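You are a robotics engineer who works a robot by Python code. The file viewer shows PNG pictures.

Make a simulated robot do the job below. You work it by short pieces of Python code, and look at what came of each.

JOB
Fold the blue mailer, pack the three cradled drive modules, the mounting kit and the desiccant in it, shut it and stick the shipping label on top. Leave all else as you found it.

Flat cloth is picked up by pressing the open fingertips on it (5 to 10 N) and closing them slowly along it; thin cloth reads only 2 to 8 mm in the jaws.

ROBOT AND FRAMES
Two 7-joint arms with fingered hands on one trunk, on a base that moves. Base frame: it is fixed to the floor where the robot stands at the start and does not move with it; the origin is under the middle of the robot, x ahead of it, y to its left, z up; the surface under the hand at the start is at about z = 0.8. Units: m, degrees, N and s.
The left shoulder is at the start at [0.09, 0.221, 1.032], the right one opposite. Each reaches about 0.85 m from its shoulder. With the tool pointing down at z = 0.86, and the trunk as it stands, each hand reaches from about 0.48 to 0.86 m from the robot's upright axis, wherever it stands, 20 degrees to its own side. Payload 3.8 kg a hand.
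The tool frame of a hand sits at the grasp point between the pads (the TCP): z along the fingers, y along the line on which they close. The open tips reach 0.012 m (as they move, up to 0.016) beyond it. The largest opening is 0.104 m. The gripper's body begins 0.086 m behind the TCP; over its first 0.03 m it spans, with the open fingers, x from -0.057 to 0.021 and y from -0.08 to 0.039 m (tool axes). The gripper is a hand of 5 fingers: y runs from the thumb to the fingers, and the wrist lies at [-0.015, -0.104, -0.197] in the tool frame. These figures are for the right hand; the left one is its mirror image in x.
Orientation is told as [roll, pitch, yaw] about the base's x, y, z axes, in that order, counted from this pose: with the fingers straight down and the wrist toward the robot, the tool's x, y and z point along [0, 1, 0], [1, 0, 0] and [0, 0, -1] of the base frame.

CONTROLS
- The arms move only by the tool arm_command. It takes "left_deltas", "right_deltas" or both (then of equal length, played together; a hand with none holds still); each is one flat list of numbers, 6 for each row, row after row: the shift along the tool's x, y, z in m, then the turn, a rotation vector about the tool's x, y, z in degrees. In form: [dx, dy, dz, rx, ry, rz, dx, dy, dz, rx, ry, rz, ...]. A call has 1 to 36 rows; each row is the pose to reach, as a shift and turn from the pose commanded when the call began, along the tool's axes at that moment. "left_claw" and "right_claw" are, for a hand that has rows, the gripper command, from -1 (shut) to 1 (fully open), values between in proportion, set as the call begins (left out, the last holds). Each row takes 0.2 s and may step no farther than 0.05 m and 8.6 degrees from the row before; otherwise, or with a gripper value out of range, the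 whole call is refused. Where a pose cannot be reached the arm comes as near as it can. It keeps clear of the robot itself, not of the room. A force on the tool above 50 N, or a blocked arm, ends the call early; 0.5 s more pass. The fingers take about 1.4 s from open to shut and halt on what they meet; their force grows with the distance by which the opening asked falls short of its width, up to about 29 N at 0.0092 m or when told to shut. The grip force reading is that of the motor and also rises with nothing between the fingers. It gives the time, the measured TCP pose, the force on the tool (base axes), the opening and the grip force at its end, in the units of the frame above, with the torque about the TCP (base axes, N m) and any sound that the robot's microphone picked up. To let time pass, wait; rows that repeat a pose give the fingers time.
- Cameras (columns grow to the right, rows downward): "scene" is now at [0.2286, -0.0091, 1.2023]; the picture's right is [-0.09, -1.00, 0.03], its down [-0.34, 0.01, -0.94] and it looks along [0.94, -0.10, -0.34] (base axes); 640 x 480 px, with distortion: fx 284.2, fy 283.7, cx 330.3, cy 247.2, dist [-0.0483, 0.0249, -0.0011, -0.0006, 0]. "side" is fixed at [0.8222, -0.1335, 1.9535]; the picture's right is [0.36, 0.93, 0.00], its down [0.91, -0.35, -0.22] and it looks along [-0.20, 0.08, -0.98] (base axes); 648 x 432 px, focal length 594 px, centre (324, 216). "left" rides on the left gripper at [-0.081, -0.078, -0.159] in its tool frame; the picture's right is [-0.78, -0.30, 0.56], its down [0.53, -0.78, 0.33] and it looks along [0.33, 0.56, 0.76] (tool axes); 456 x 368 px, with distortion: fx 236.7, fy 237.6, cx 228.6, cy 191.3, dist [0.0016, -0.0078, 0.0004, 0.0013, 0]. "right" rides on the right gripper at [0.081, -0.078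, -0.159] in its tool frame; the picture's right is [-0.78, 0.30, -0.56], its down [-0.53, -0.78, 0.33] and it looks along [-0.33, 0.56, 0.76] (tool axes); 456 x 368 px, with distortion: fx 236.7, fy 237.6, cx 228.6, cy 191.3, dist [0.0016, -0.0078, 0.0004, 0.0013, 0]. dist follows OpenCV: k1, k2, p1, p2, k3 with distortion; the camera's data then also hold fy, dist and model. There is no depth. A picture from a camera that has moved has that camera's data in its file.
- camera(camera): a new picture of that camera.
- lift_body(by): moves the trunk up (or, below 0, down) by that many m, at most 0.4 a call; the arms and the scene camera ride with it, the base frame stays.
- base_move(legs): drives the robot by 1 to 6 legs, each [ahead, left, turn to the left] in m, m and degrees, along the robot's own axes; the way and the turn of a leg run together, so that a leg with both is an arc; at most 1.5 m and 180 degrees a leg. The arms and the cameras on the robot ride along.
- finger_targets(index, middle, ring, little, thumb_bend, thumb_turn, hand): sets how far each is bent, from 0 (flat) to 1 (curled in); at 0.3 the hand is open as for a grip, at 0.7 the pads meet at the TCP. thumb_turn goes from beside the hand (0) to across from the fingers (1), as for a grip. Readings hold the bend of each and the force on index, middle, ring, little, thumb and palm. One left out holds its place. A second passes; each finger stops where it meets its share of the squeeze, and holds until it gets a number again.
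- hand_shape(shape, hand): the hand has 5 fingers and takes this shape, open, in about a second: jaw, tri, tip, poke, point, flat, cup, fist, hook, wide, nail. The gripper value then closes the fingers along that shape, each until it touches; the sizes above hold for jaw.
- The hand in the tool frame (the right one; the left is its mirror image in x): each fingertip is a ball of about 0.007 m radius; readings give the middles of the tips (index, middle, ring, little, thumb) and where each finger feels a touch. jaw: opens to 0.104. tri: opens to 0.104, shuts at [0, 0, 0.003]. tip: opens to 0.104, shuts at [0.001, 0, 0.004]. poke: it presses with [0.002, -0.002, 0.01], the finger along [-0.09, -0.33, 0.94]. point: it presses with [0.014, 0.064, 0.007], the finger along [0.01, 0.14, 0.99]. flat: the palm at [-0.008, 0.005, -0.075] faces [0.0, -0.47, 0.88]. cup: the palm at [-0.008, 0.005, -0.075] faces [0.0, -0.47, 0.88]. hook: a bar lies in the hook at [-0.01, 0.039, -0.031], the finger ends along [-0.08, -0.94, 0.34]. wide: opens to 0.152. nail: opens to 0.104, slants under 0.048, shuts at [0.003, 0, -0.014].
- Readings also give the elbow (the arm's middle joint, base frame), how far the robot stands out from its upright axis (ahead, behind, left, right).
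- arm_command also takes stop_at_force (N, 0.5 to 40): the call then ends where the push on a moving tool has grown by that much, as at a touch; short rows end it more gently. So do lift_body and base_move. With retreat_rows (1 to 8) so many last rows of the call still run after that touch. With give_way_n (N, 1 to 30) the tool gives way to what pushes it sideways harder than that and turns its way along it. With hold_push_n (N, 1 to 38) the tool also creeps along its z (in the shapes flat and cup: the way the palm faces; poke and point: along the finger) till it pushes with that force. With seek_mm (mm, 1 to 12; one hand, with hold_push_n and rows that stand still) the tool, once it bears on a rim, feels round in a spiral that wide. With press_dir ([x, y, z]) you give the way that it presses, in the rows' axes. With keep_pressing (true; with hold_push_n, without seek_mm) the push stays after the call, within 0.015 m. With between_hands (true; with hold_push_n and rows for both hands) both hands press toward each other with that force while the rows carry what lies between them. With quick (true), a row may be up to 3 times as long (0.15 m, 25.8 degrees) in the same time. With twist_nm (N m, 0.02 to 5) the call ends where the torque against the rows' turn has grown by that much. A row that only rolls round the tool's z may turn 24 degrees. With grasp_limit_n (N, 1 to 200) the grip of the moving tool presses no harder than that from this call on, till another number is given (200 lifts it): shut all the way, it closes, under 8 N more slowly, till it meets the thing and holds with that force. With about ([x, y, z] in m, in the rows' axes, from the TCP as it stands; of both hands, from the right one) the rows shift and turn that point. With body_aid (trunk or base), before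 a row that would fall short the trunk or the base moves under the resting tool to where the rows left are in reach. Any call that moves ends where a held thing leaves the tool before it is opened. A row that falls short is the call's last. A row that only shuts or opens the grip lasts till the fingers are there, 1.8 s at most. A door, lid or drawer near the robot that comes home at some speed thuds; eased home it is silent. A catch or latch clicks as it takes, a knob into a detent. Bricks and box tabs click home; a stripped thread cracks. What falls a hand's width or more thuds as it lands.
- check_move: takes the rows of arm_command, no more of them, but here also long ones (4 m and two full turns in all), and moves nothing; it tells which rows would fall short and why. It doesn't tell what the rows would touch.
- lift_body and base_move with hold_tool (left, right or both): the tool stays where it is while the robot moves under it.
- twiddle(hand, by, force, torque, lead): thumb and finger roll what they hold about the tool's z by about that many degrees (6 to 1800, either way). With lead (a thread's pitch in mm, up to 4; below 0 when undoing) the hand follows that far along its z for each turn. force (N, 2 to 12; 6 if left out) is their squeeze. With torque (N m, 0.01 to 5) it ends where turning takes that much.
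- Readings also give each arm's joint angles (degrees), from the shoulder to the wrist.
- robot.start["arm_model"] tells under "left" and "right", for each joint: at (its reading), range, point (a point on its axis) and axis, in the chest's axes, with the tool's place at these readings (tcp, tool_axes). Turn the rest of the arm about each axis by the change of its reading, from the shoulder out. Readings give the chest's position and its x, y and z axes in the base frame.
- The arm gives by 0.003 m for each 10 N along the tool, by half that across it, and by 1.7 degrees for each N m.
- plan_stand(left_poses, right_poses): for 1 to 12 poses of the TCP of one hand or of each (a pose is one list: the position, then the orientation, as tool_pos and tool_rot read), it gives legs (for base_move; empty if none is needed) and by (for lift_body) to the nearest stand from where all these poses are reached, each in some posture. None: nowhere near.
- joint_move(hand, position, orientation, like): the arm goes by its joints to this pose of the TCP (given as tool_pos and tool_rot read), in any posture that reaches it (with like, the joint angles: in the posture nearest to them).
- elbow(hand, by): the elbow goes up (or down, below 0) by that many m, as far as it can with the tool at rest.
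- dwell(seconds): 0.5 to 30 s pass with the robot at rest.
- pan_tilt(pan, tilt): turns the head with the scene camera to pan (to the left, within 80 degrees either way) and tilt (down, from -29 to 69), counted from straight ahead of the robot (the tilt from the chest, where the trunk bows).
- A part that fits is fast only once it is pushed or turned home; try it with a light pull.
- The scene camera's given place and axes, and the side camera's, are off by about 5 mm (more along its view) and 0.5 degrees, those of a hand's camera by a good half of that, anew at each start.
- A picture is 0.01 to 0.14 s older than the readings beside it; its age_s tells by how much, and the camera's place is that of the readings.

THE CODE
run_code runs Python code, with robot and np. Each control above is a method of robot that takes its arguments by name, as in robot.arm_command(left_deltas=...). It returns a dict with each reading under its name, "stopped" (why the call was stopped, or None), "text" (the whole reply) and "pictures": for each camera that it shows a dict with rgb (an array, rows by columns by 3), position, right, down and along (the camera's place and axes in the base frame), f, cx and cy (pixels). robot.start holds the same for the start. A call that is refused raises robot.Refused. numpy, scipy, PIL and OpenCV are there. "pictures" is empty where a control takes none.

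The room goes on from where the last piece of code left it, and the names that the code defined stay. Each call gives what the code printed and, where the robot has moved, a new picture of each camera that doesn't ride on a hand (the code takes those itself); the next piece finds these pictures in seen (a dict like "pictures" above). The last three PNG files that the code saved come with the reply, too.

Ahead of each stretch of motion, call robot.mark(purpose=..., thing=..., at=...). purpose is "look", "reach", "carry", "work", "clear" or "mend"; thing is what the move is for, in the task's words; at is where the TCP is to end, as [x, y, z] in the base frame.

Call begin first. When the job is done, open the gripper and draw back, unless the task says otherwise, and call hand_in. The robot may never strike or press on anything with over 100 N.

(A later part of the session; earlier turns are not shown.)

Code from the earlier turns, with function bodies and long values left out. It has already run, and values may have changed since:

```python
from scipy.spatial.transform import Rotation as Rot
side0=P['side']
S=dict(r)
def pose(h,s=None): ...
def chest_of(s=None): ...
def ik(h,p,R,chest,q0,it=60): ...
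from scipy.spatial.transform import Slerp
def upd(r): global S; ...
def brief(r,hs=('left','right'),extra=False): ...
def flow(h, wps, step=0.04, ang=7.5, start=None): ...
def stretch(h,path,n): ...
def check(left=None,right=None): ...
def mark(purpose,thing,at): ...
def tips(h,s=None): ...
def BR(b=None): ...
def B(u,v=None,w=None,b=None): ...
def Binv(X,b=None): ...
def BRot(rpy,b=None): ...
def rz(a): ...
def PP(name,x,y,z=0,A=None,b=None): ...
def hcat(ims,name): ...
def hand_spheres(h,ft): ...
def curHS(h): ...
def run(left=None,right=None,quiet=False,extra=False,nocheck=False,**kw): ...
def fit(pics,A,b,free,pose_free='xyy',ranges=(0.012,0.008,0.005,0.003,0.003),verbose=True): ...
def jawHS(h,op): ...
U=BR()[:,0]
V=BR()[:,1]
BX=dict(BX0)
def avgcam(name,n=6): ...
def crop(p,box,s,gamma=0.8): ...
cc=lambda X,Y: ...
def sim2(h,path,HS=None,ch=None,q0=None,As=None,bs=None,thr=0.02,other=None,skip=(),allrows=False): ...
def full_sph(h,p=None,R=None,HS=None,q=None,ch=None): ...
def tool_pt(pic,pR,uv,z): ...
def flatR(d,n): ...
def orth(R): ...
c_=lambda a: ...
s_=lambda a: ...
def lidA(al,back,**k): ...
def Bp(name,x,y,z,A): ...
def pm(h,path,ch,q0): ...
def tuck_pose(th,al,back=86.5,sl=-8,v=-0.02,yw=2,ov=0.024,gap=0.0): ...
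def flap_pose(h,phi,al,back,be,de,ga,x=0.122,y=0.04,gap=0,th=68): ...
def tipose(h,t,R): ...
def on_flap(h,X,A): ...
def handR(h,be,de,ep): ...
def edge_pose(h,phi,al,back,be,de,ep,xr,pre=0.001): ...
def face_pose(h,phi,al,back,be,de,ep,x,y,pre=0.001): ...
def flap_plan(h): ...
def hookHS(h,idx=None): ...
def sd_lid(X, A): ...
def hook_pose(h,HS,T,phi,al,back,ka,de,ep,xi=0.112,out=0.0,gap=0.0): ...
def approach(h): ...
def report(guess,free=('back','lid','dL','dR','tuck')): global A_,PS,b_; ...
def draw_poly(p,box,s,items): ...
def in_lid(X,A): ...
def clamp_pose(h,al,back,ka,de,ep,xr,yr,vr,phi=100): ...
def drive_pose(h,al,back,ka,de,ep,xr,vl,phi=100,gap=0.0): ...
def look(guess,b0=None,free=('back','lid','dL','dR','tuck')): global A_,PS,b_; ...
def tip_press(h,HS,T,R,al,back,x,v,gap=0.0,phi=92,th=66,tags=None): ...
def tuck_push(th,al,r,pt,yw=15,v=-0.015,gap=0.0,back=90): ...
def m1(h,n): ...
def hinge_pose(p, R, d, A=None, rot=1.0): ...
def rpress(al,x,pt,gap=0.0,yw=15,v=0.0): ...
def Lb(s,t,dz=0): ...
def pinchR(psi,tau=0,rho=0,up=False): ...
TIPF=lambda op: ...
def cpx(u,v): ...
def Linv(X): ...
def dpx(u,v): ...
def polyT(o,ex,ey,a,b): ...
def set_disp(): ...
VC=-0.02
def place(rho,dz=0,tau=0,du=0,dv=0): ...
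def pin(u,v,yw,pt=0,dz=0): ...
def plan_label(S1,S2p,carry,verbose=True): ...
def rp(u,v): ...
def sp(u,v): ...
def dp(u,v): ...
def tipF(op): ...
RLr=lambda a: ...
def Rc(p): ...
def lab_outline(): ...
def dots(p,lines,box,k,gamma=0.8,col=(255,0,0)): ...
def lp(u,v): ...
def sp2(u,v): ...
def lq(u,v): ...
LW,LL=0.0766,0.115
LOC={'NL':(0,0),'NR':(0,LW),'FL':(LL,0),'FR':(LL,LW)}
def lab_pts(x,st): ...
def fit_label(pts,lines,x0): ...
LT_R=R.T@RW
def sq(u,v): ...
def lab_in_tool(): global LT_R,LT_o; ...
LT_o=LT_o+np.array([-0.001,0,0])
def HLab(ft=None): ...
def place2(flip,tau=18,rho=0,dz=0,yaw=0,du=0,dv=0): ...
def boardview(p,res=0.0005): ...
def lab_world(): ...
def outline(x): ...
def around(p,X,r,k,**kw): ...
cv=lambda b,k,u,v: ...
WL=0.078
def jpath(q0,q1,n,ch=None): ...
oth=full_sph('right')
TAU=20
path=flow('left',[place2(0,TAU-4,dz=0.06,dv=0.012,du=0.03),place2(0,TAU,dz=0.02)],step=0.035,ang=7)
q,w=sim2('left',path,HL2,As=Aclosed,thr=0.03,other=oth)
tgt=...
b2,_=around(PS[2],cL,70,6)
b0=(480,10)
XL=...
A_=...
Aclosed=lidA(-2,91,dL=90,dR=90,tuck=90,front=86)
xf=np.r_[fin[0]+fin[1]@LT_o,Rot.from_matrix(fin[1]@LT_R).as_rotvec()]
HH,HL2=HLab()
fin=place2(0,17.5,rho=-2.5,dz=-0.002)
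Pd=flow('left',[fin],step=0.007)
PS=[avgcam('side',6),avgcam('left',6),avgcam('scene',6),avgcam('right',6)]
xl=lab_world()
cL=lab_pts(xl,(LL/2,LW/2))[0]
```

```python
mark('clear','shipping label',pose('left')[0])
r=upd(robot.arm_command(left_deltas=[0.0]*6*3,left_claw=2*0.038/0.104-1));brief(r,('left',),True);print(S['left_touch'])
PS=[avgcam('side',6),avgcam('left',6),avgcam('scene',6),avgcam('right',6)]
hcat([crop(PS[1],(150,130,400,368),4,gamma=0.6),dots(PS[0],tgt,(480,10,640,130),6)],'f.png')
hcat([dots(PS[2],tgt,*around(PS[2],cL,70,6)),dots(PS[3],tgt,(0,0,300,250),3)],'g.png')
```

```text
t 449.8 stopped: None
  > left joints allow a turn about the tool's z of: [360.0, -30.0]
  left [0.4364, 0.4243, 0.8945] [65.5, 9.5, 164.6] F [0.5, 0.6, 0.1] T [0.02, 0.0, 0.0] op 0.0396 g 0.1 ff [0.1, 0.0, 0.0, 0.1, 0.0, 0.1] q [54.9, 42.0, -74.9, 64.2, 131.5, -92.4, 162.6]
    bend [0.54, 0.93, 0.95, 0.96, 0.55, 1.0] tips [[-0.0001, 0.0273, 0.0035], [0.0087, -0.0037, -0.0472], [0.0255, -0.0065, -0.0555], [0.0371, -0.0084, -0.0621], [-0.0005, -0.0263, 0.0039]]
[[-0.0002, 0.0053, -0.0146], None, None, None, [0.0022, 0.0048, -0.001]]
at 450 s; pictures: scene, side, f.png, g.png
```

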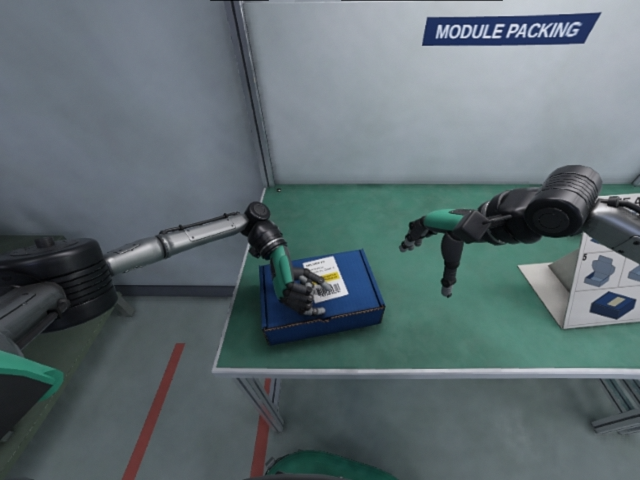

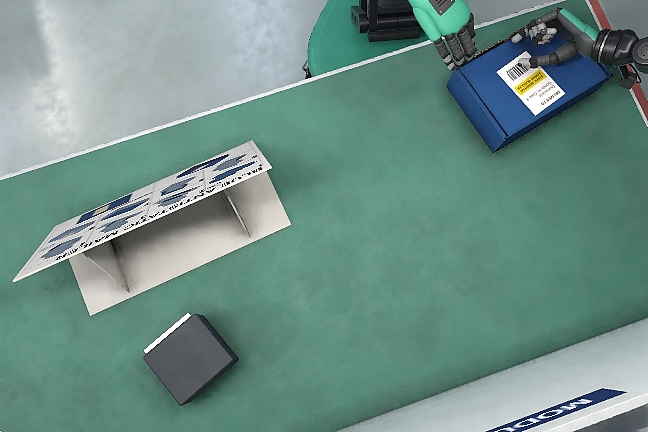

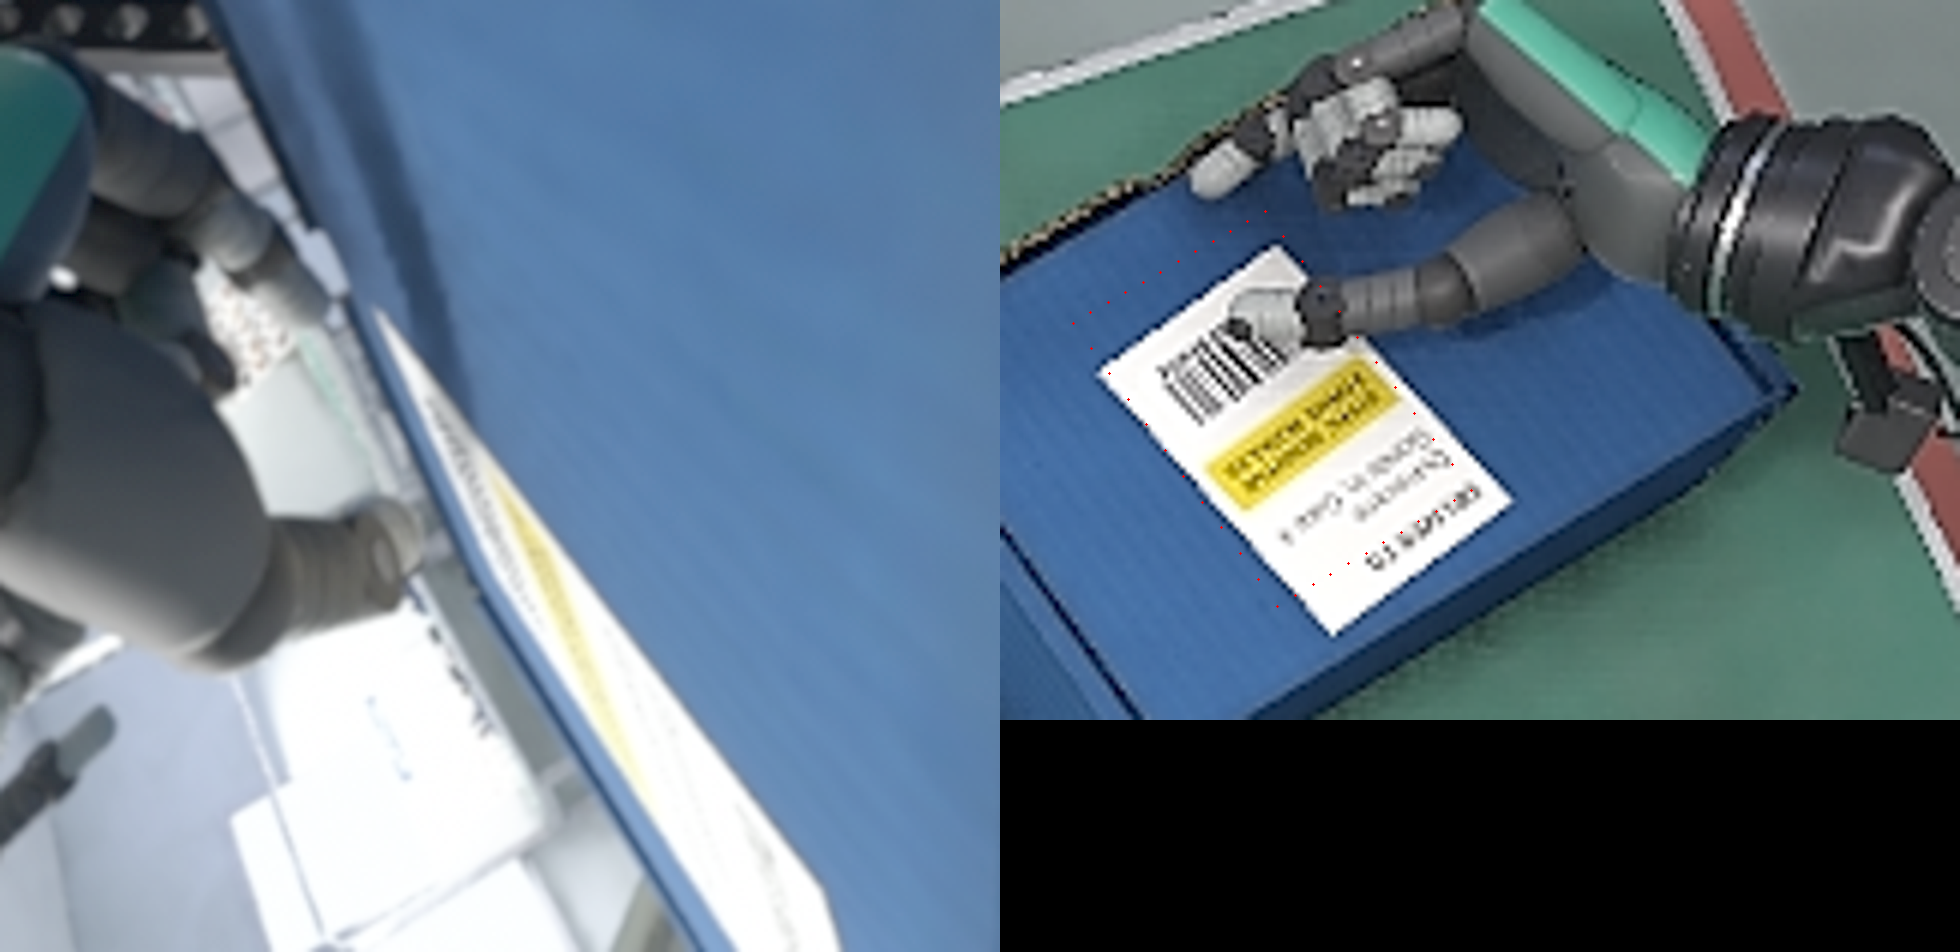

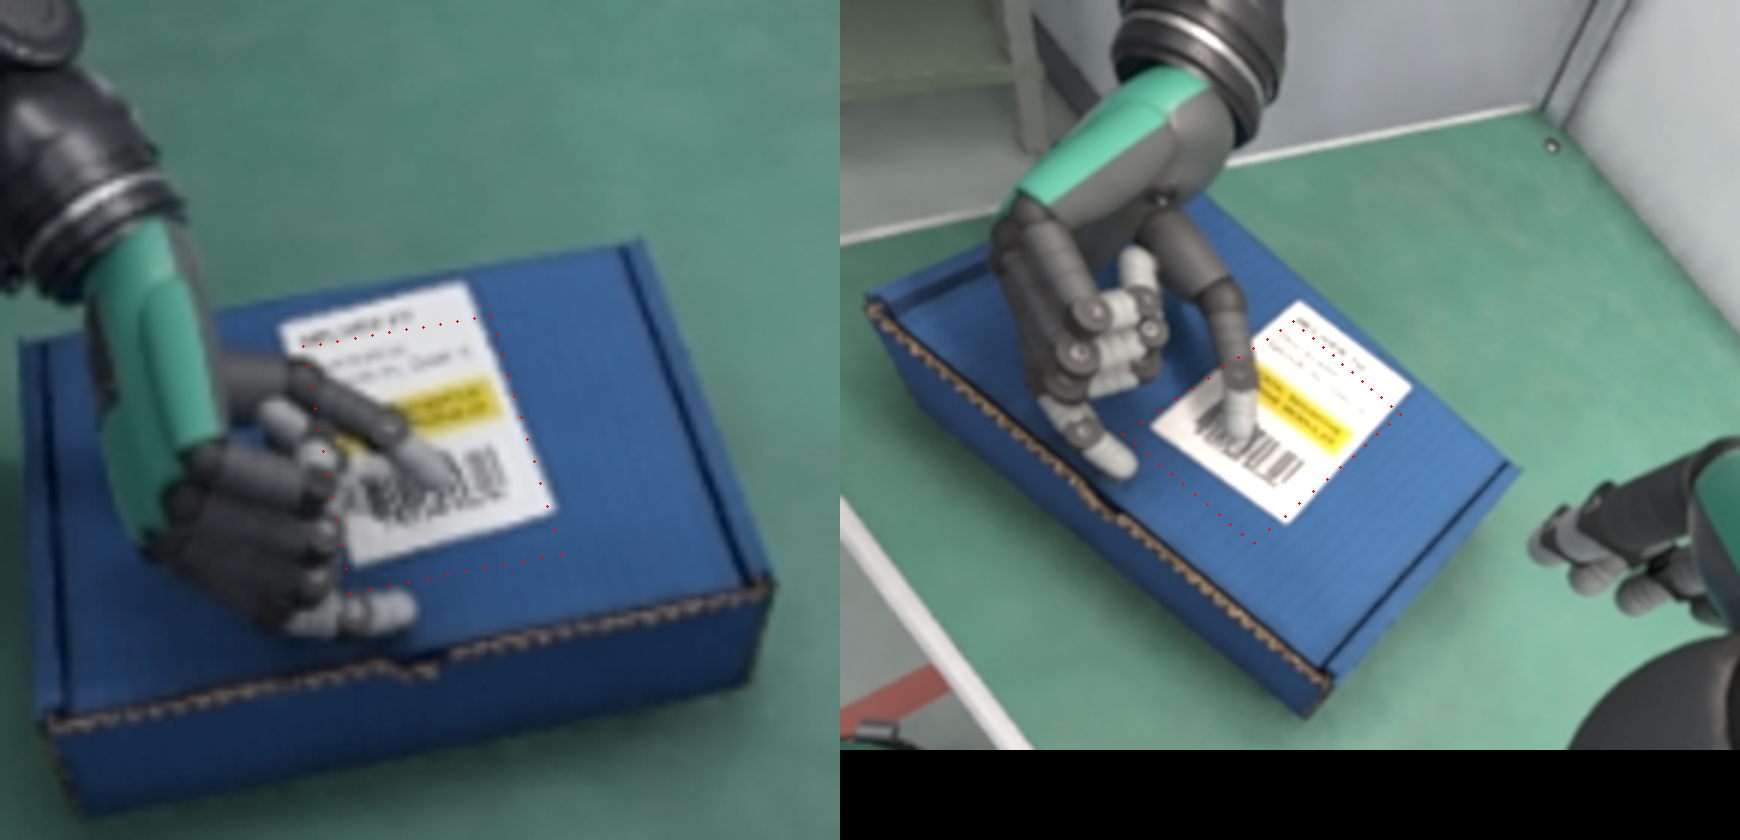

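```python
b2,_=around(PS[2],cL,70,6)
x0=np.r_[B(-0.04,0.018,0.077),Rot.from_matrix(BR()).as_rotvec()]
XL=fit_label([(PS[2],'FL',cv(b2,6,277,325)),(PS[2],'FR',cv(b2,6,464,280)),(PS[2],'NR',cv(b2,6,555,511)),(PS[2],'NL',cv(b2,6,354,567)),(PS[0],'NR',cv(b0,6,97,372)),(PS[0],'FR',cv(b0,6,333,637)),(PS[0],'FL',cv(b0,6,514,500)),(PS[0],'NL',cv(b0,6,278,243)),(PS[3],'NR',cv((0,0),3,1287-840,523)),(PS[3],'FR',cv((0,0),3,1412-840,387)),(PS[3],'FL',cv((0,0),3,1298-840,299)),(PS[3],'NL',cv((0,0),3,1150-840,427))],[],x0)
def lab_report(x):
    for k in LOC: print(k,Binv(lab_pts(x,LOC[k])[0]).round(4))
    c=Binv(lab_pts(x,(LL/2,LW/2))[0]);e=Rot.from_matrix(BR().T@Rot.from_rotvec(x[3:]).as_matrix()).as_euler('xyz',degrees=True);print('centre',c.round(4),'rpy in box',e.round(1));return c,e
cB,eB=lab_report(XL)
pl,Rl=pose('left');HLo=curHS('left');yax=Rot.from_rotvec
Rend=rz(15)@pinchR(-70)@rz(0)
Lw=flow('left',[(pl+np.array([0,0,0.035])+0.012*V,Rl),(pl+np.array([0,0,0.08])+0.09*V+0.04*U,Slerp([0,1],Rot.from_matrix([Rl,Rend]))(0.22).as_matrix()),(pl+np.array([0,0,0.11])+0.19*V+0.09*U,Slerp([0,1],Rot.from_matrix([Rl,Rend]))(0.5).as_matrix())],step=0.03)
OPP=0.03;HP=jawHS('right',OPP)
def rpr(u,v,dz,yw=4,pt=0): return B(u,v,0.0775+u*0.0435+0.0117+dz),BRot([0,pt,yw])
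Rw=flow('right',[(B(0.0,-0.11,0.2),BRot([4,0,10])),rpr(cB[0],cB[1]+0.003,0.045,6),rpr(cB[0],cB[1]+0.003,0.008,eB[2],-2.5)],step=0.03)
n=max(len(Lw),len(Rw)+2);Lw=stretch('left',Lw,n);Rw=[pose('right')]*0+stretch('right',Rw,n);print(n)
ql=np.array(S['left_joint angles']);oth=[]
for a,b in Lw: ql,e=ik('left',a,b,chest_of(),ql);oth.append(full_sph('left',a,b,HLo,ql))
sim2('left',Lw,HLo,As=Aclosed,thr=0.012);sim2('right',Rw,jawHS('right',0.06),As=Aclosed,thr=0.012,other=oth);check(left=Lw,right=Rw)
```

```text
res [ 0.6 -0.2 -0.1  0.1  0.3 -0.   0.1 -0.4  0.2  0.2  0.1 -0.2  0.   0.4 -0.2  0.2 -0.1  0.3 -0.4 -0.5 -0.   0.1 -0.3 -0.2]
NL [-0.046   0.015   0.0778]
NR [-0.0389 -0.0613  0.0777]
FL [0.0684 0.0256 0.0814]
FR [ 0.0755 -0.0506  0.0812]
centre [ 0.0148 -0.0178  0.0795] rpy in box [ 0.1 -1.8  5.3]
12
l 0 [0.435 0.43  0.915] e0 j7:7 el [0.31 0.75 1.14] 
l 1 [0.435 0.441 0.932] e0 j7:6 el [0.31 0.77 1.15] 
l 2 [0.438 0.455 0.946] e0 j7:6 el [0.3  0.79 1.16] 
l 3 [0.444 0.473 0.956] e0 j7:7 el [0.29 0.8  1.17] 
l 11 [0.491 0.627 1.004] e0 j5:32 el [0.2  0.89 1.25] 
r 11 [0.501 0.424 0.899] e0 j2:30 el [0.2  0.12 1.12] middle3-lid:9
12 rows: every row is in reach
left fingertips at the last pose, as now bent (base frame): [[0.476, 0.626, 0.981], [0.476, 0.666, 1.027], [0.464, 0.667, 1.041], [0.454, 0.667, 1.05], [0.511, 0.622, 1.022]]
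right fingertips at the last pose, as now bent (base frame): [[0.551, 0.445, 0.897], [0.556, 0.429, 0.897], [0.561, 0.413, 0.901], [0.564, 0.398, 0.919], [0.448, 0.411, 0.894]]
at 450 s; pictures: scene, side
```

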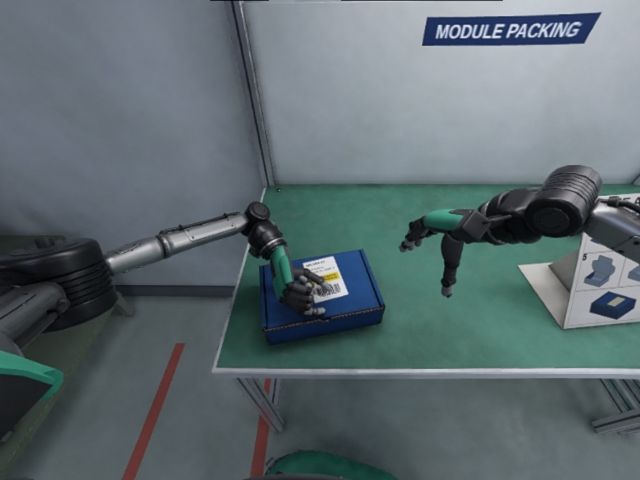

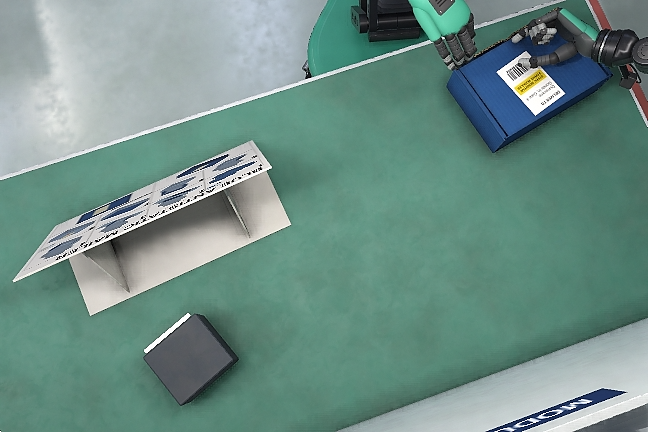

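```python
Rw=flow('right',[(B(0.0,-0.11,0.2),BRot([4,0,10])),rpr(cB[0],cB[1]+0.003,0.045,6),rpr(cB[0],cB[1]+0.003,0.007,eB[2],-3)],step=0.03)
mark('reach','shipping label',Rw[-1][0])
r=run(left=Lw,right=Rw,right_claw=2*OPP/0.104-1,left_claw=1,extra=True)
print([Binv(t).round(4) for t in tips('right')])
PS=[avgcam('side',6),avgcam('scene',6),avgcam('right',6)]
hcat([dots(PS[0],outline(XL),(470,10,620,140),6),dots(PS[2],outline(XL),(0,0,456,368),2)],'f.png')
```

```text
t 453.1 stopped: None
  > left joints allow a turn about the tool's z of: [80.0, -60.0]
  > right joints allow a turn about the tool's z of: [70.0, -90.0]
  left [0.4926, 0.6261, 1.0033] [58.4, 49.3, 171.9] F [-0.1, -0.3, 0.0] T [-0.02, 0.0, 0.0] op 0.0988 g 0.1 ff [0.1, 0.1, 0.0, 0.0, 0.0, 0.0] q [51.0, 87.6, -65.6, 95.8, 132.0, -71.1, 140.1]
    bend [0.3, 0.93, 0.95, 0.96, 0.34, 0.97] tips [[0.0, 0.0582, 0.0013], [0.0087, -0.0037, -0.0472], [0.0255, -0.0065, -0.0555], [0.0371, -0.0084, -0.0621], [0.0003, -0.0595, 0.0014]]
  right [0.5018, 0.4252, 0.898] [-0.1, -2.8, 15.5] F [-0.7, 0.0, -0.2] T [-0.02, 0.0, 0.01] op 0.0291 g 0.0 ff [0.0, 0.2, 0.0, 0.0, 0.0, 0.0] q [61.2, 7.4, -84.0, 81.9, 29.6, -59.2, 50.8]
    bend [0.58, 0.58, 0.58, 0.58, 0.59, 1.0] tips [[0.0061, 0.0221, 0.0048], [-0.012, 0.0217, 0.0042], [-0.0281, 0.0229, -0.0003], [-0.0429, 0.0249, -0.0123], [0.0002, -0.0233, 0.0029]]
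[array([ 0.0377, -0.0061,  0.0933]), array([ 0.0389, -0.0242,  0.0939]), array([ 0.0414, -0.0401,  0.0985]), array([ 0.0442, -0.0547,  0.1106]), array([-0.007 , -0.0162,  0.093 ])]
at 453 s; pictures: scene, side, f.png
```

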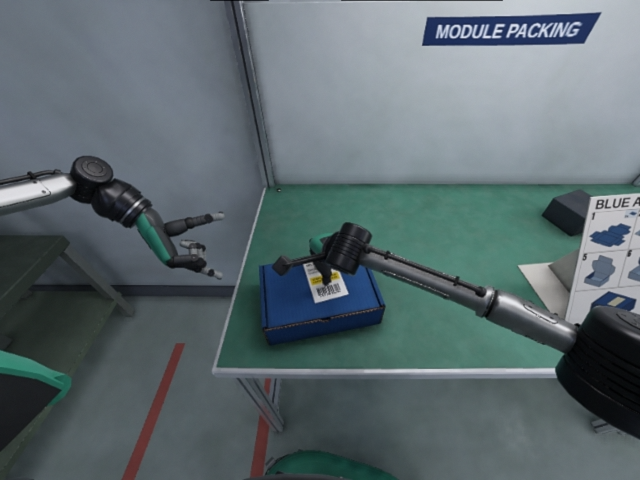

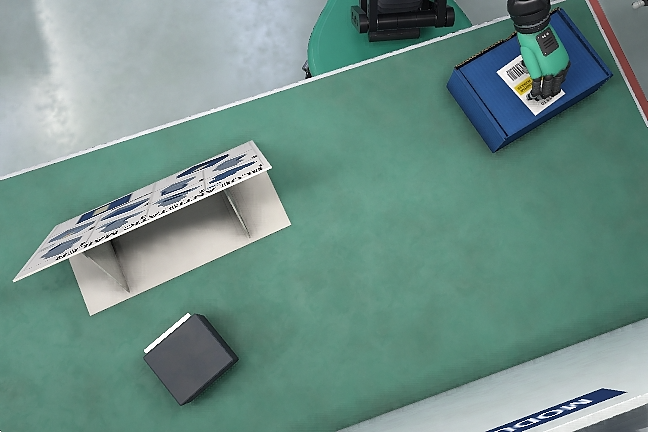

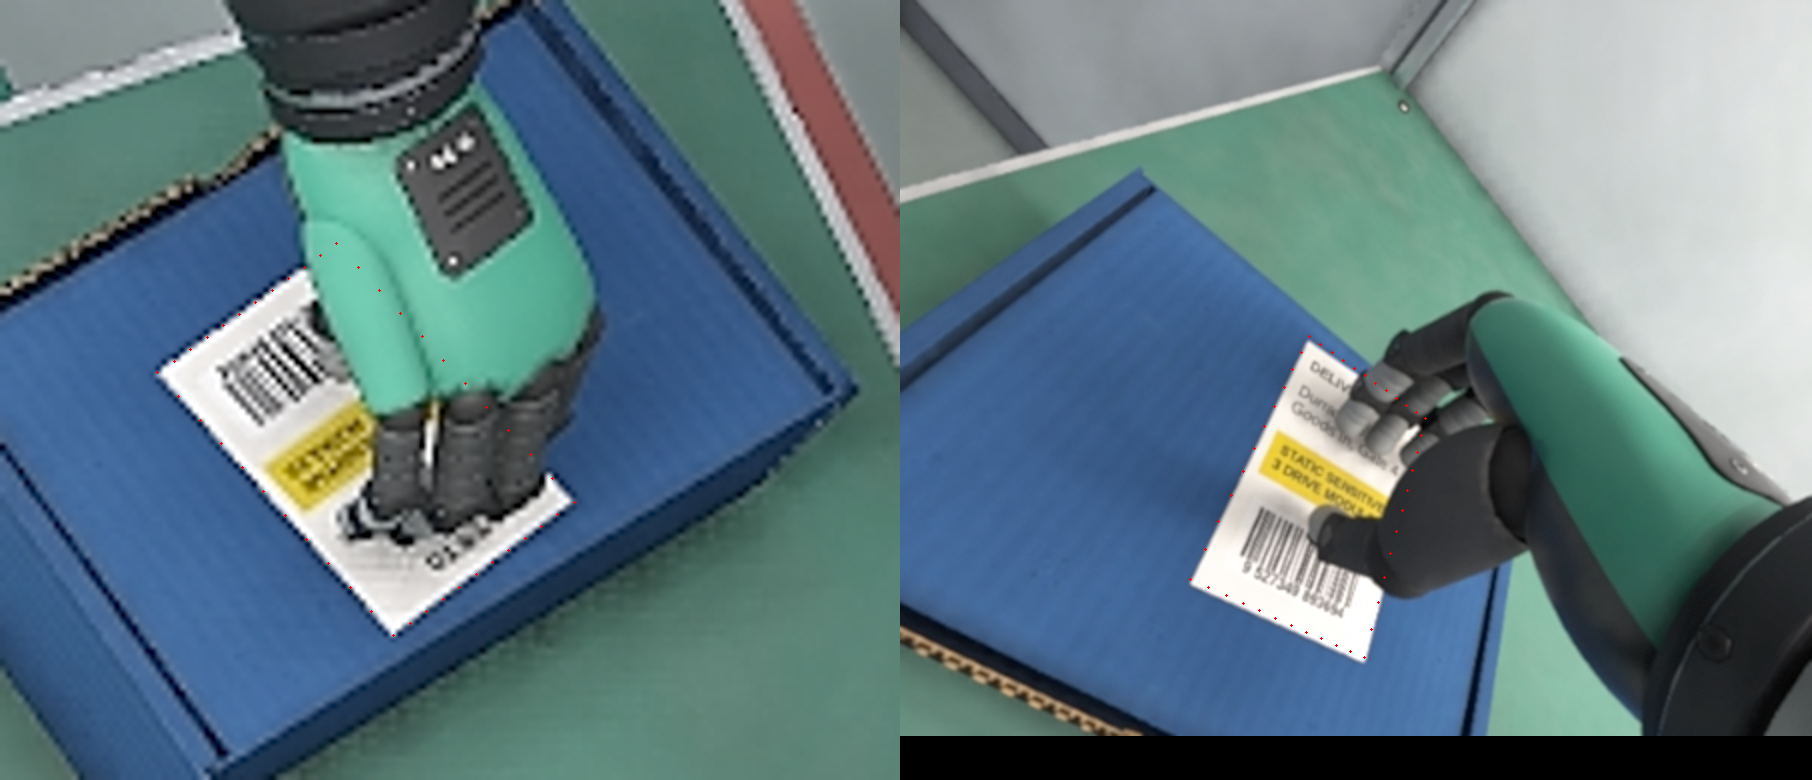

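```python
p,R=pose('right')
Rp=[(p-np.array([0,0,d]),R) for d in [0.002,0.0035]+list(np.arange(0.0042,0.0105,0.0007))]
mark('work','shipping label',Rp[-3][0])
r=run(right=Rp,stop_at_force=1.2,extra=True)
print([Binv(t).round(4) for t in tips('right')])
```

```text
t 454.9 stopped: stopped in row 7 (right hand): the force on the tool changed by as much as was asked; the commanded pose now lies on the row's line, as far along as the tool got
  > right joints allow a turn about the tool's z of: [70.0, -90.0]
  > stopped in row 7 (right hand): the force on the tool changed by as much as was asked; the commanded pose now lies on the row's line, as far along as the tool got
  right [0.5019, 0.4259, 0.8922] [-0.1, -2.7, 15.5] F [-0.2, 0.6, 0.9] T [-0.01, 0.0, -0.01] op 0.0291 g 0.2 ff [0.1, 0.1, 0.0, 0.0, 0.6, 0.1] q [60.7, 7.1, -84.2, 80.9, 29.3, -58.4, 50.7]
    bend [0.58, 0.58, 0.58, 0.58, 0.59, 1.0] tips [[0.0061, 0.0221, 0.0048], [-0.012, 0.0217, 0.0042], [-0.0281, 0.0229, -0.0003], [-0.0429, 0.0249, -0.0123], [0.0002, -0.0233, 0.0029]]
[array([ 0.0379, -0.0054,  0.0874]), array([ 0.0392, -0.0235,  0.088 ]), array([ 0.0416, -0.0394,  0.0926]), array([ 0.0444, -0.054 ,  0.1047]), array([-0.0068, -0.0155,  0.0872])]
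at 455 s; pictures: scene, side
```

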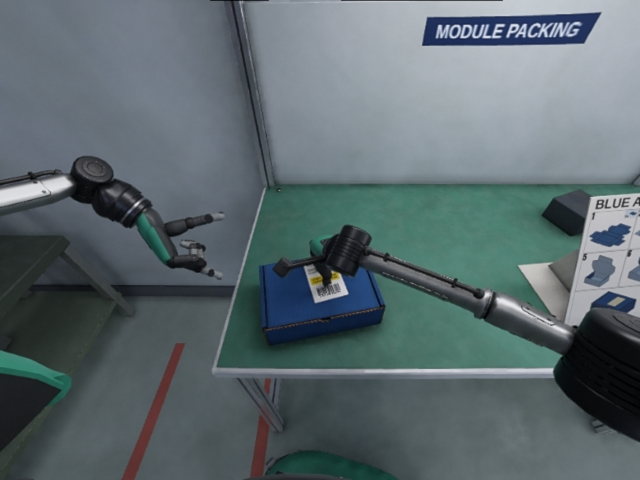

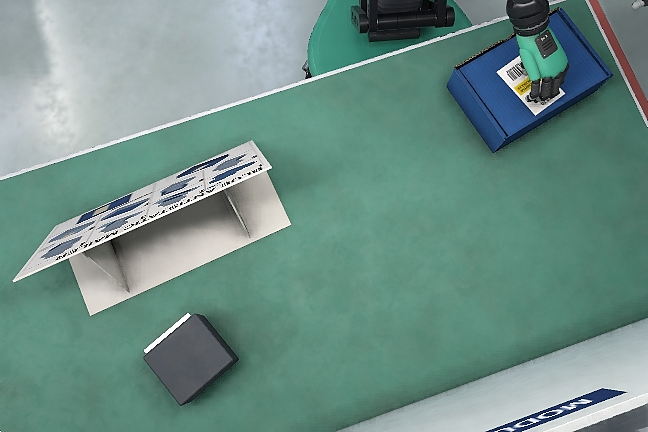

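```python
p,R=pose('right');pR0=PS[2]
Rp=[(p+f*(-0.015*U-0.002*V+np.array([0,0,-0.0007])),rz(-5.3*f)@R) for f in(0.05,0.2,0.4,0.6,0.8,1.0)]
mark('work','shipping label',Rp[-1][0])
r=run(right=Rp,hold_push_n=1.2,extra=True)
PS=[avgcam('side',6),avgcam('scene',6),avgcam('right',6)]
hcat([dots(PS[0],tgt,(470,10,620,140),6),dots(PS[2],tgt,(0,0,456,368),2)],'f.png')
A_,b_=fit(PS,Aclosed,BX,['back','lid','front'],'xy',ranges=(0.012,0.006,0.003,0.003))
```

```text
t 456.5 stopped: None
  > right joints allow a turn about the tool's z of: [70.0, -100.0]
  right [0.4868, 0.421, 0.8903] [0.0, -2.8, 10.3] F [1.5, -0.1, 1.9] T [-0.02, 0.04, -0.04] op 0.0305 g 0.0 ff [0.0, 0.2, 0.0, 0.0, 2.1, 0.1] q [58.9, 8.3, -84.0, 85.1, 24.6, -63.4, 57.6]
    bend [0.58, 0.58, 0.58, 0.58, 0.57, 1.0] tips [[0.0061, 0.0221, 0.0048], [-0.012, 0.0217, 0.0042], [-0.0281, 0.0229, -0.0003], [-0.0429, 0.0249, -0.0123], [-0.0005, -0.022, 0.0019]]
c [0.4836 0.4368 0.801 ] yaw 10.07 tilt [0. 0. 0.] {'back': 91.3, 'lid': 90.6, 'front': 84.3} n [392, 241, 132] med 0.49
at 456 s; pictures: scene, side, f.png
```

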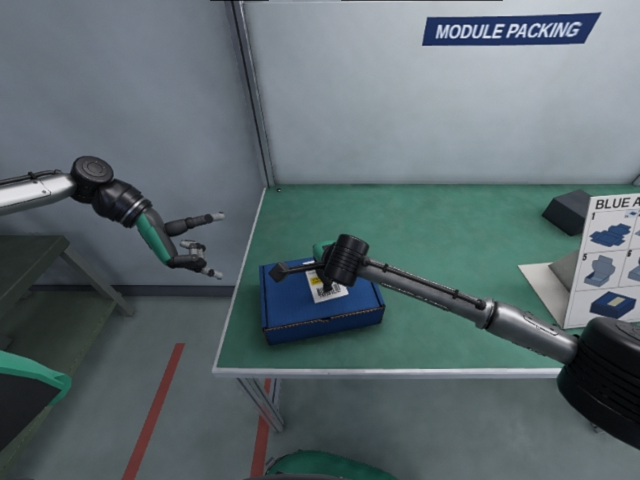

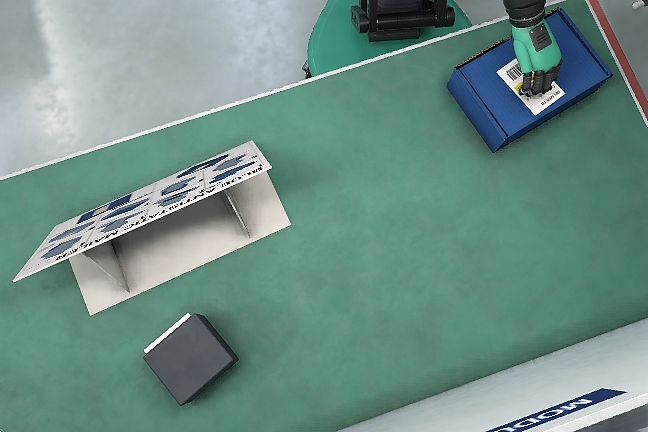

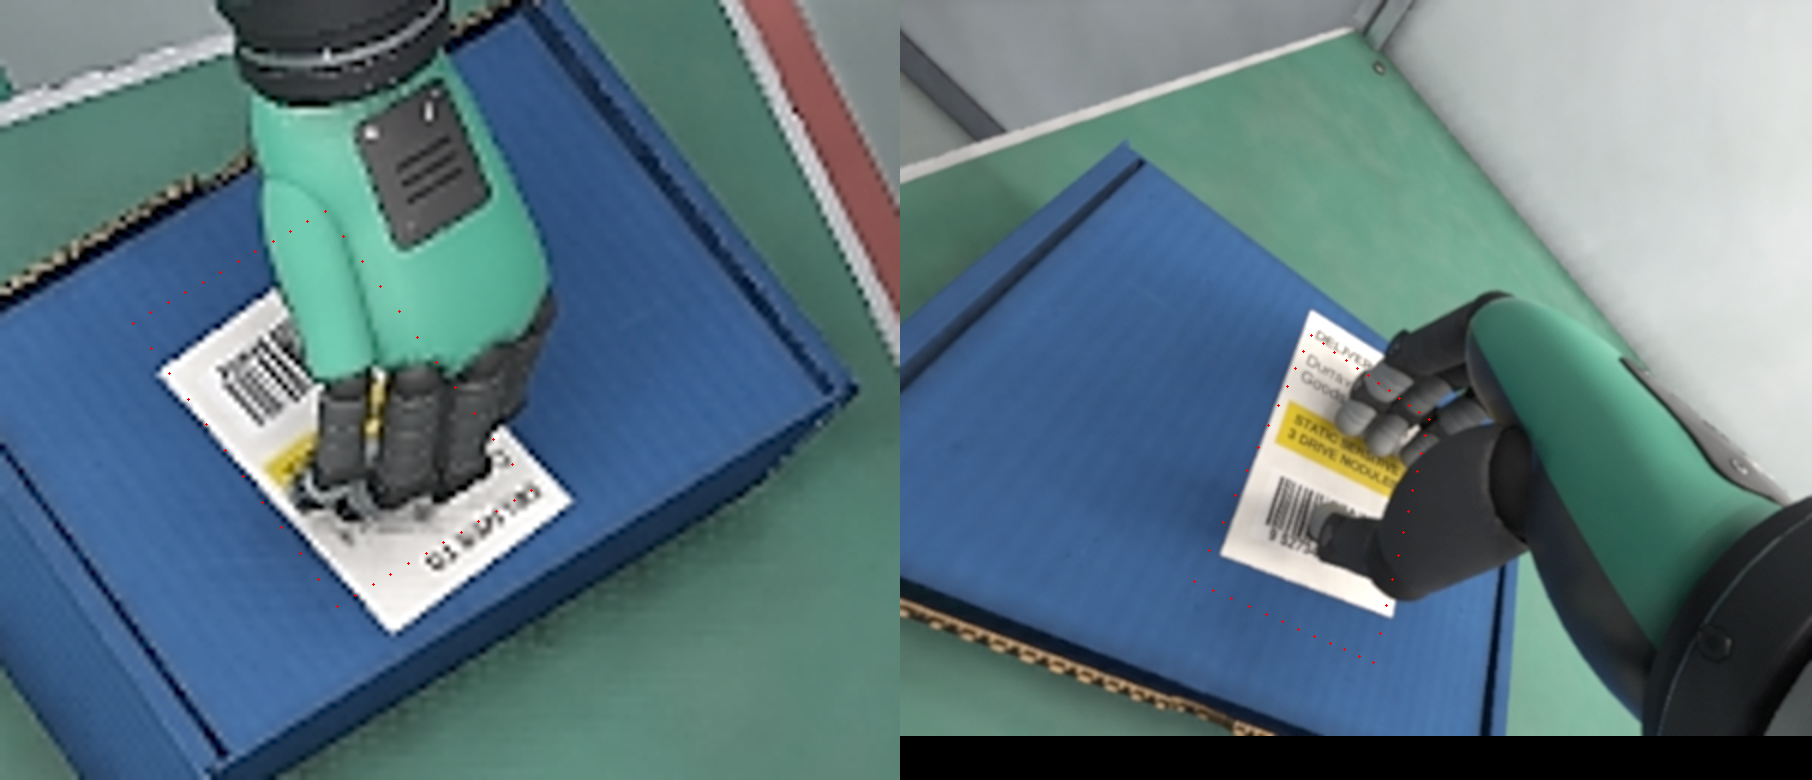

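```python
p,R=pose('right');R2=BRot([0,-1.2,2])
Rp=[(p,Slerp([0,1],Rot.from_matrix([R,R2]))(f).as_matrix()) for f in(0.5,1,1,1,1,1)]
mark('work','shipping label',p)
r=run(right=Rp,hold_push_n=12,extra=True);print([l for l in r['text'].split('\n') if 'mean' in l or 'heard' in l])
print([Binv(t).round(4) for t in tips('right')])
```

```text
t 457.8 stopped: None
  > right joints allow a turn about the tool's z of: [70.0, -90.0]
  right [0.4887, 0.4207, 0.8917] [0.1, -1.6, 12.0] F [1.4, -0.7, 13.0] T [0.04, 0.16, -0.02] op 0.0304 g 0.0 ff [3.5, 0.1, 0.0, 0.0, 9.2, 0.0] q [59.4, 7.9, -83.7, 83.8, 27.2, -62.5, 54.6]
    bend [0.59, 0.59, 0.58, 0.58, 0.59, 1.0] tips [[0.0061, 0.0221, 0.0048], [-0.0114, 0.0224, 0.0037], [-0.0281, 0.0229, -0.0003], [-0.0429, 0.0249, -0.0123], [0.0002, -0.0224, 0.0036]]
['left_mean force: [0.2, -0.24, -0.05]', 'right_mean force: [1.11, 0.2, 11.01]']
[array([ 0.0244, -0.0096,  0.0865]), array([ 0.0252, -0.027 ,  0.0876]), array([ 0.0261, -0.0437,  0.0916]), array([ 0.0283, -0.0585,  0.1036]), array([-0.0199, -0.0169,  0.0865])]
at 458 s; pictures: scene, side
```

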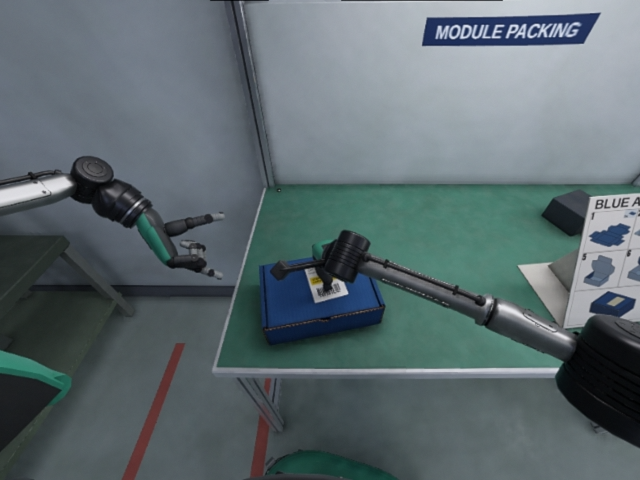

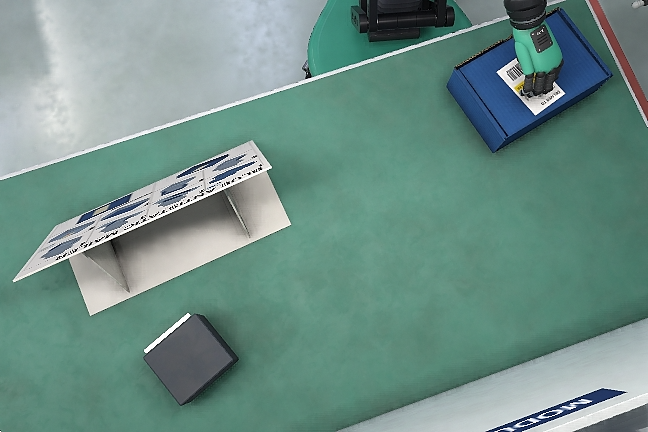

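```python
p,R=pose('right');R2=BRot([0,-1.2,5])
Rp=[(p+f*(0.0125*U+np.array([0,0,0.0004])),Slerp([0,1],Rot.from_matrix([R,R2]))(f).as_matrix()) for f in(0.25,0.5,0.75,1,1,1)]
mark('work','shipping label',Rp[-1][0])
r=run(right=Rp,hold_push_n=7,right_claw=2*0.084/0.104-1,extra=True);print([l for l in r['text'].split('\n') if 'mean' in l or 'heard' in l])
print([Binv(t).round(4) for t in tips('right')])
PS=[avgcam('side',6),avgcam('scene',6),avgcam('right',6)]
hcat([dots(PS[0],outline(XL),(470,10,620,140),6),dots(PS[2],outline(XL),(0,0,456,368),2)],'f.png')
A_,b_=fit(PS,Aclosed,BX,['back','lid','front'],'xy',ranges=(0.012,0.006,0.003,0.003))
```

```text
t 459.5 stopped: None
  > right joints allow a turn about the tool's z of: [70.0, -80.0]
  right [0.5008, 0.4236, 0.8908] [0.2, -1.2, 15.1] F [1.5, 0.7, 10.4] T [0.03, -0.04, 0.02] op 0.0834 g 1.7 ff [3.7, 3.0, 0.0, 0.0, 5.4, 0.1] q [60.5, 6.5, -83.2, 79.9, 30.8, -59.4, 49.2]
    bend [0.4, 0.33, 0.39, 0.4, 0.4, 0.99] tips [[0.0062, 0.0448, 0.0046], [-0.0107, 0.0541, 0.0049], [-0.0278, 0.0479, 0.0002], [-0.043, 0.0483, -0.0144], [-0.001, -0.0396, 0.0037]]
['left_mean force: [-0.09, -0.02, 0.04]', 'right_mean force: [1.08, -0.12, 7.34]']
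[array([ 0.059 , -0.0056,  0.0862]), array([ 0.0697, -0.0216,  0.086 ]), array([ 0.0649, -0.0392,  0.0905]), array([ 0.0663, -0.0544,  0.1051]), array([-0.0245, -0.02  ,  0.0853])]
c [0.4834 0.437  0.801 ] yaw 10.23 tilt [0. 0. 0.] {'back': 96.3, 'lid': 86.0, 'front': 84.4} n [349, 321, 89] med 0.48
at 460 s; pictures: scene, side, f.png
```

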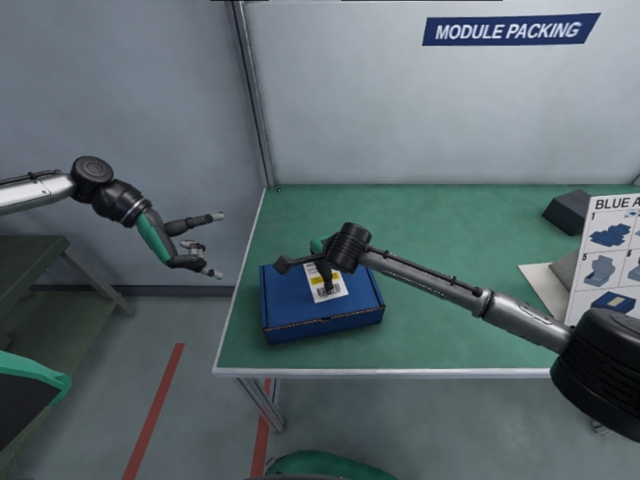

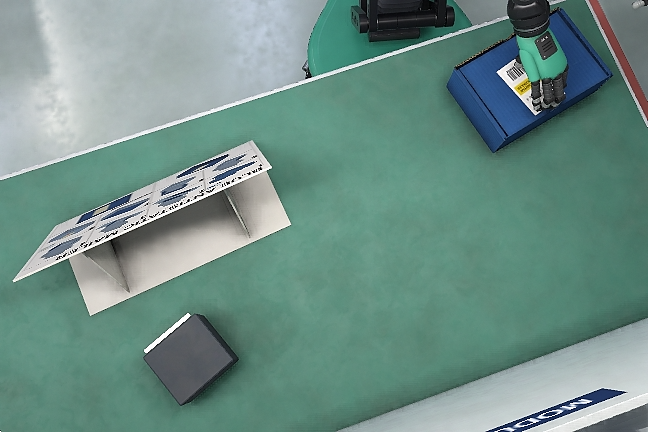

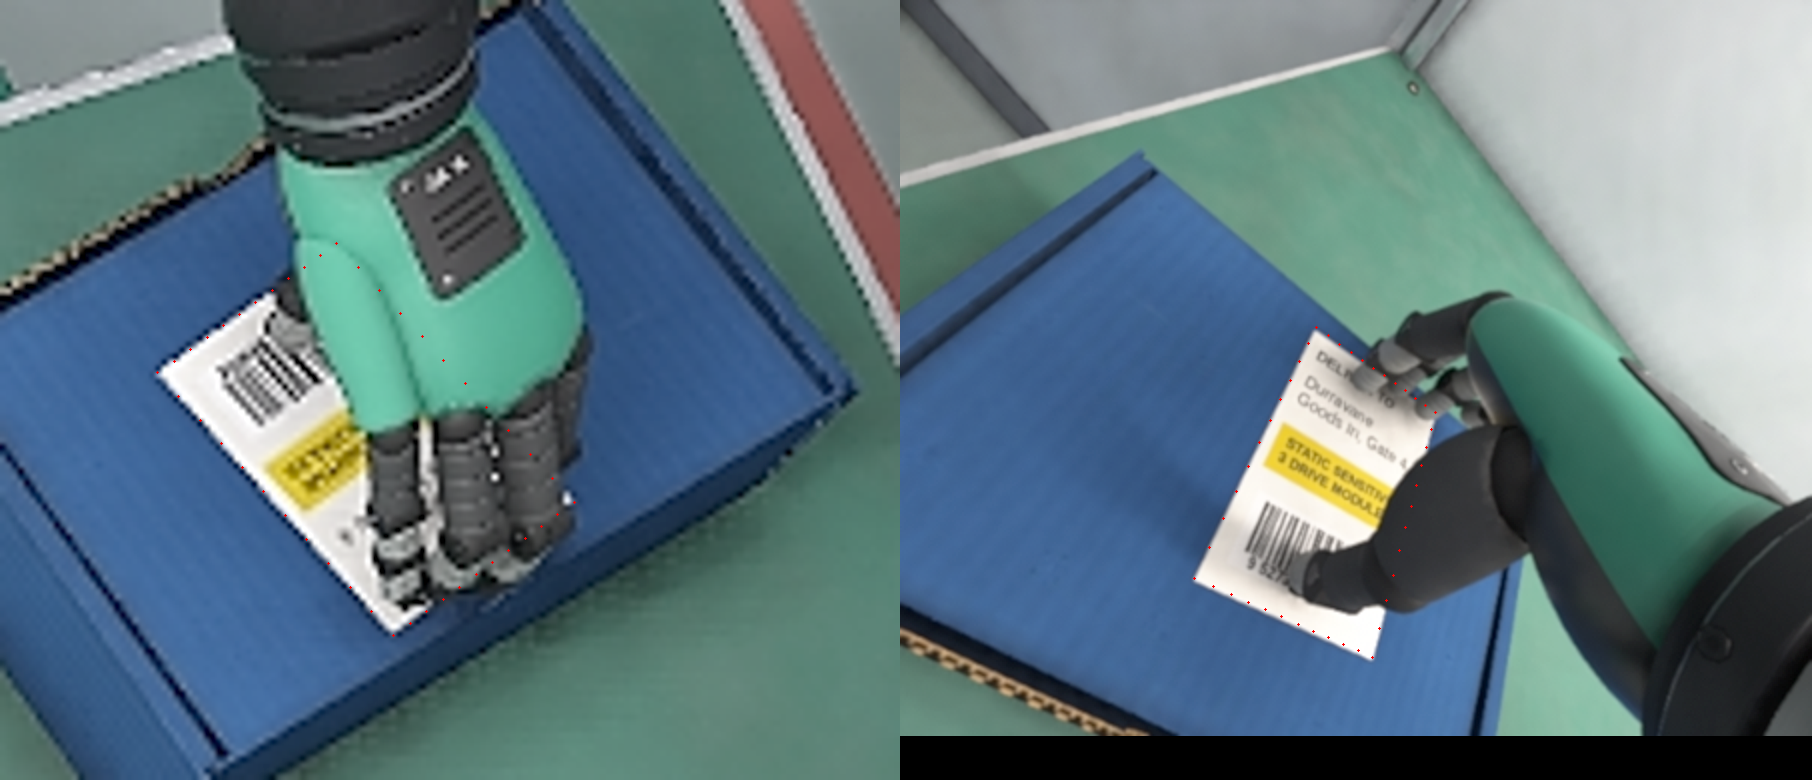

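```python
p,R=pose('right')
Rw=flow('right',[(p+np.array([0,0,0.03]),R),(B(0.0,-0.1,0.18),BRot([0,0,3])),(B(-0.03,-0.22,0.22),BRot([0,0,-2]))],step=0.03)
Rw=[(p+np.array([0,0,0.012]),R)]+Rw
q,w=sim2('right',Rw[1:],jawHS('right',0.104),As=Aclosed,thr=0.015)
mark('clear','shipping label',Rw[-1][0])
r=run(right=Rw,right_claw=1)
PS=[avgcam('side',8),avgcam('scene',8),avgcam('right',6),avgcam('left',6)]
A_,b_=fit(PS[:3],Aclosed,BX,['back','lid','front'],'xy',ranges=(0.004,0.003,0.003));print('alpha',180-A_['back']-A_['lid'])
hcat([dots(PS[0],outline(XL),(435,0,625,160),5),crop(PS[1],(245,230,400,360),6,gamma=0.7)],'f.png')
hcat([crop(PS[2],(0,0,456,368),2,gamma=0.8),crop(PS[3],(0,0,456,368),2,gamma=0.8)],'g.png')
hcat([crop(side0,(0,0,648,432),1.4),crop(PS[0],(0,0,648,432),1.4)],'h.png')
```

```text
r 8 [0.493 0.215 1.021] e0 j4:43 el [ 0.13 -0.02  1.18] 
t 462.0 stopped: None
  > right joints allow a turn about the tool's z of: [150.0, -120.0]
  right [0.4914, 0.2138, 1.0165] [-0.2, 0.5, 8.3] F [-0.2, 0.0, -0.1] T [0.0, 0.02, 0.03] op 0.0966 g 0.0 ff [0.1, 0.0, 0.1, 0.0, 0.0, 0.1] q [67.8, 37.5, -69.6, 101.5, 50.7, -68.5, 37.0]
c [0.4838 0.4361 0.801 ] yaw 10.21 tilt [0. 0. 0.] {'back': 91.9, 'lid': 89.4, 'front': 84.6} n [359, 431, 242] med 0.59
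alpha -1.3267240237532718
at 466 s; pictures: scene, side, f.png, g.png, h.png
```

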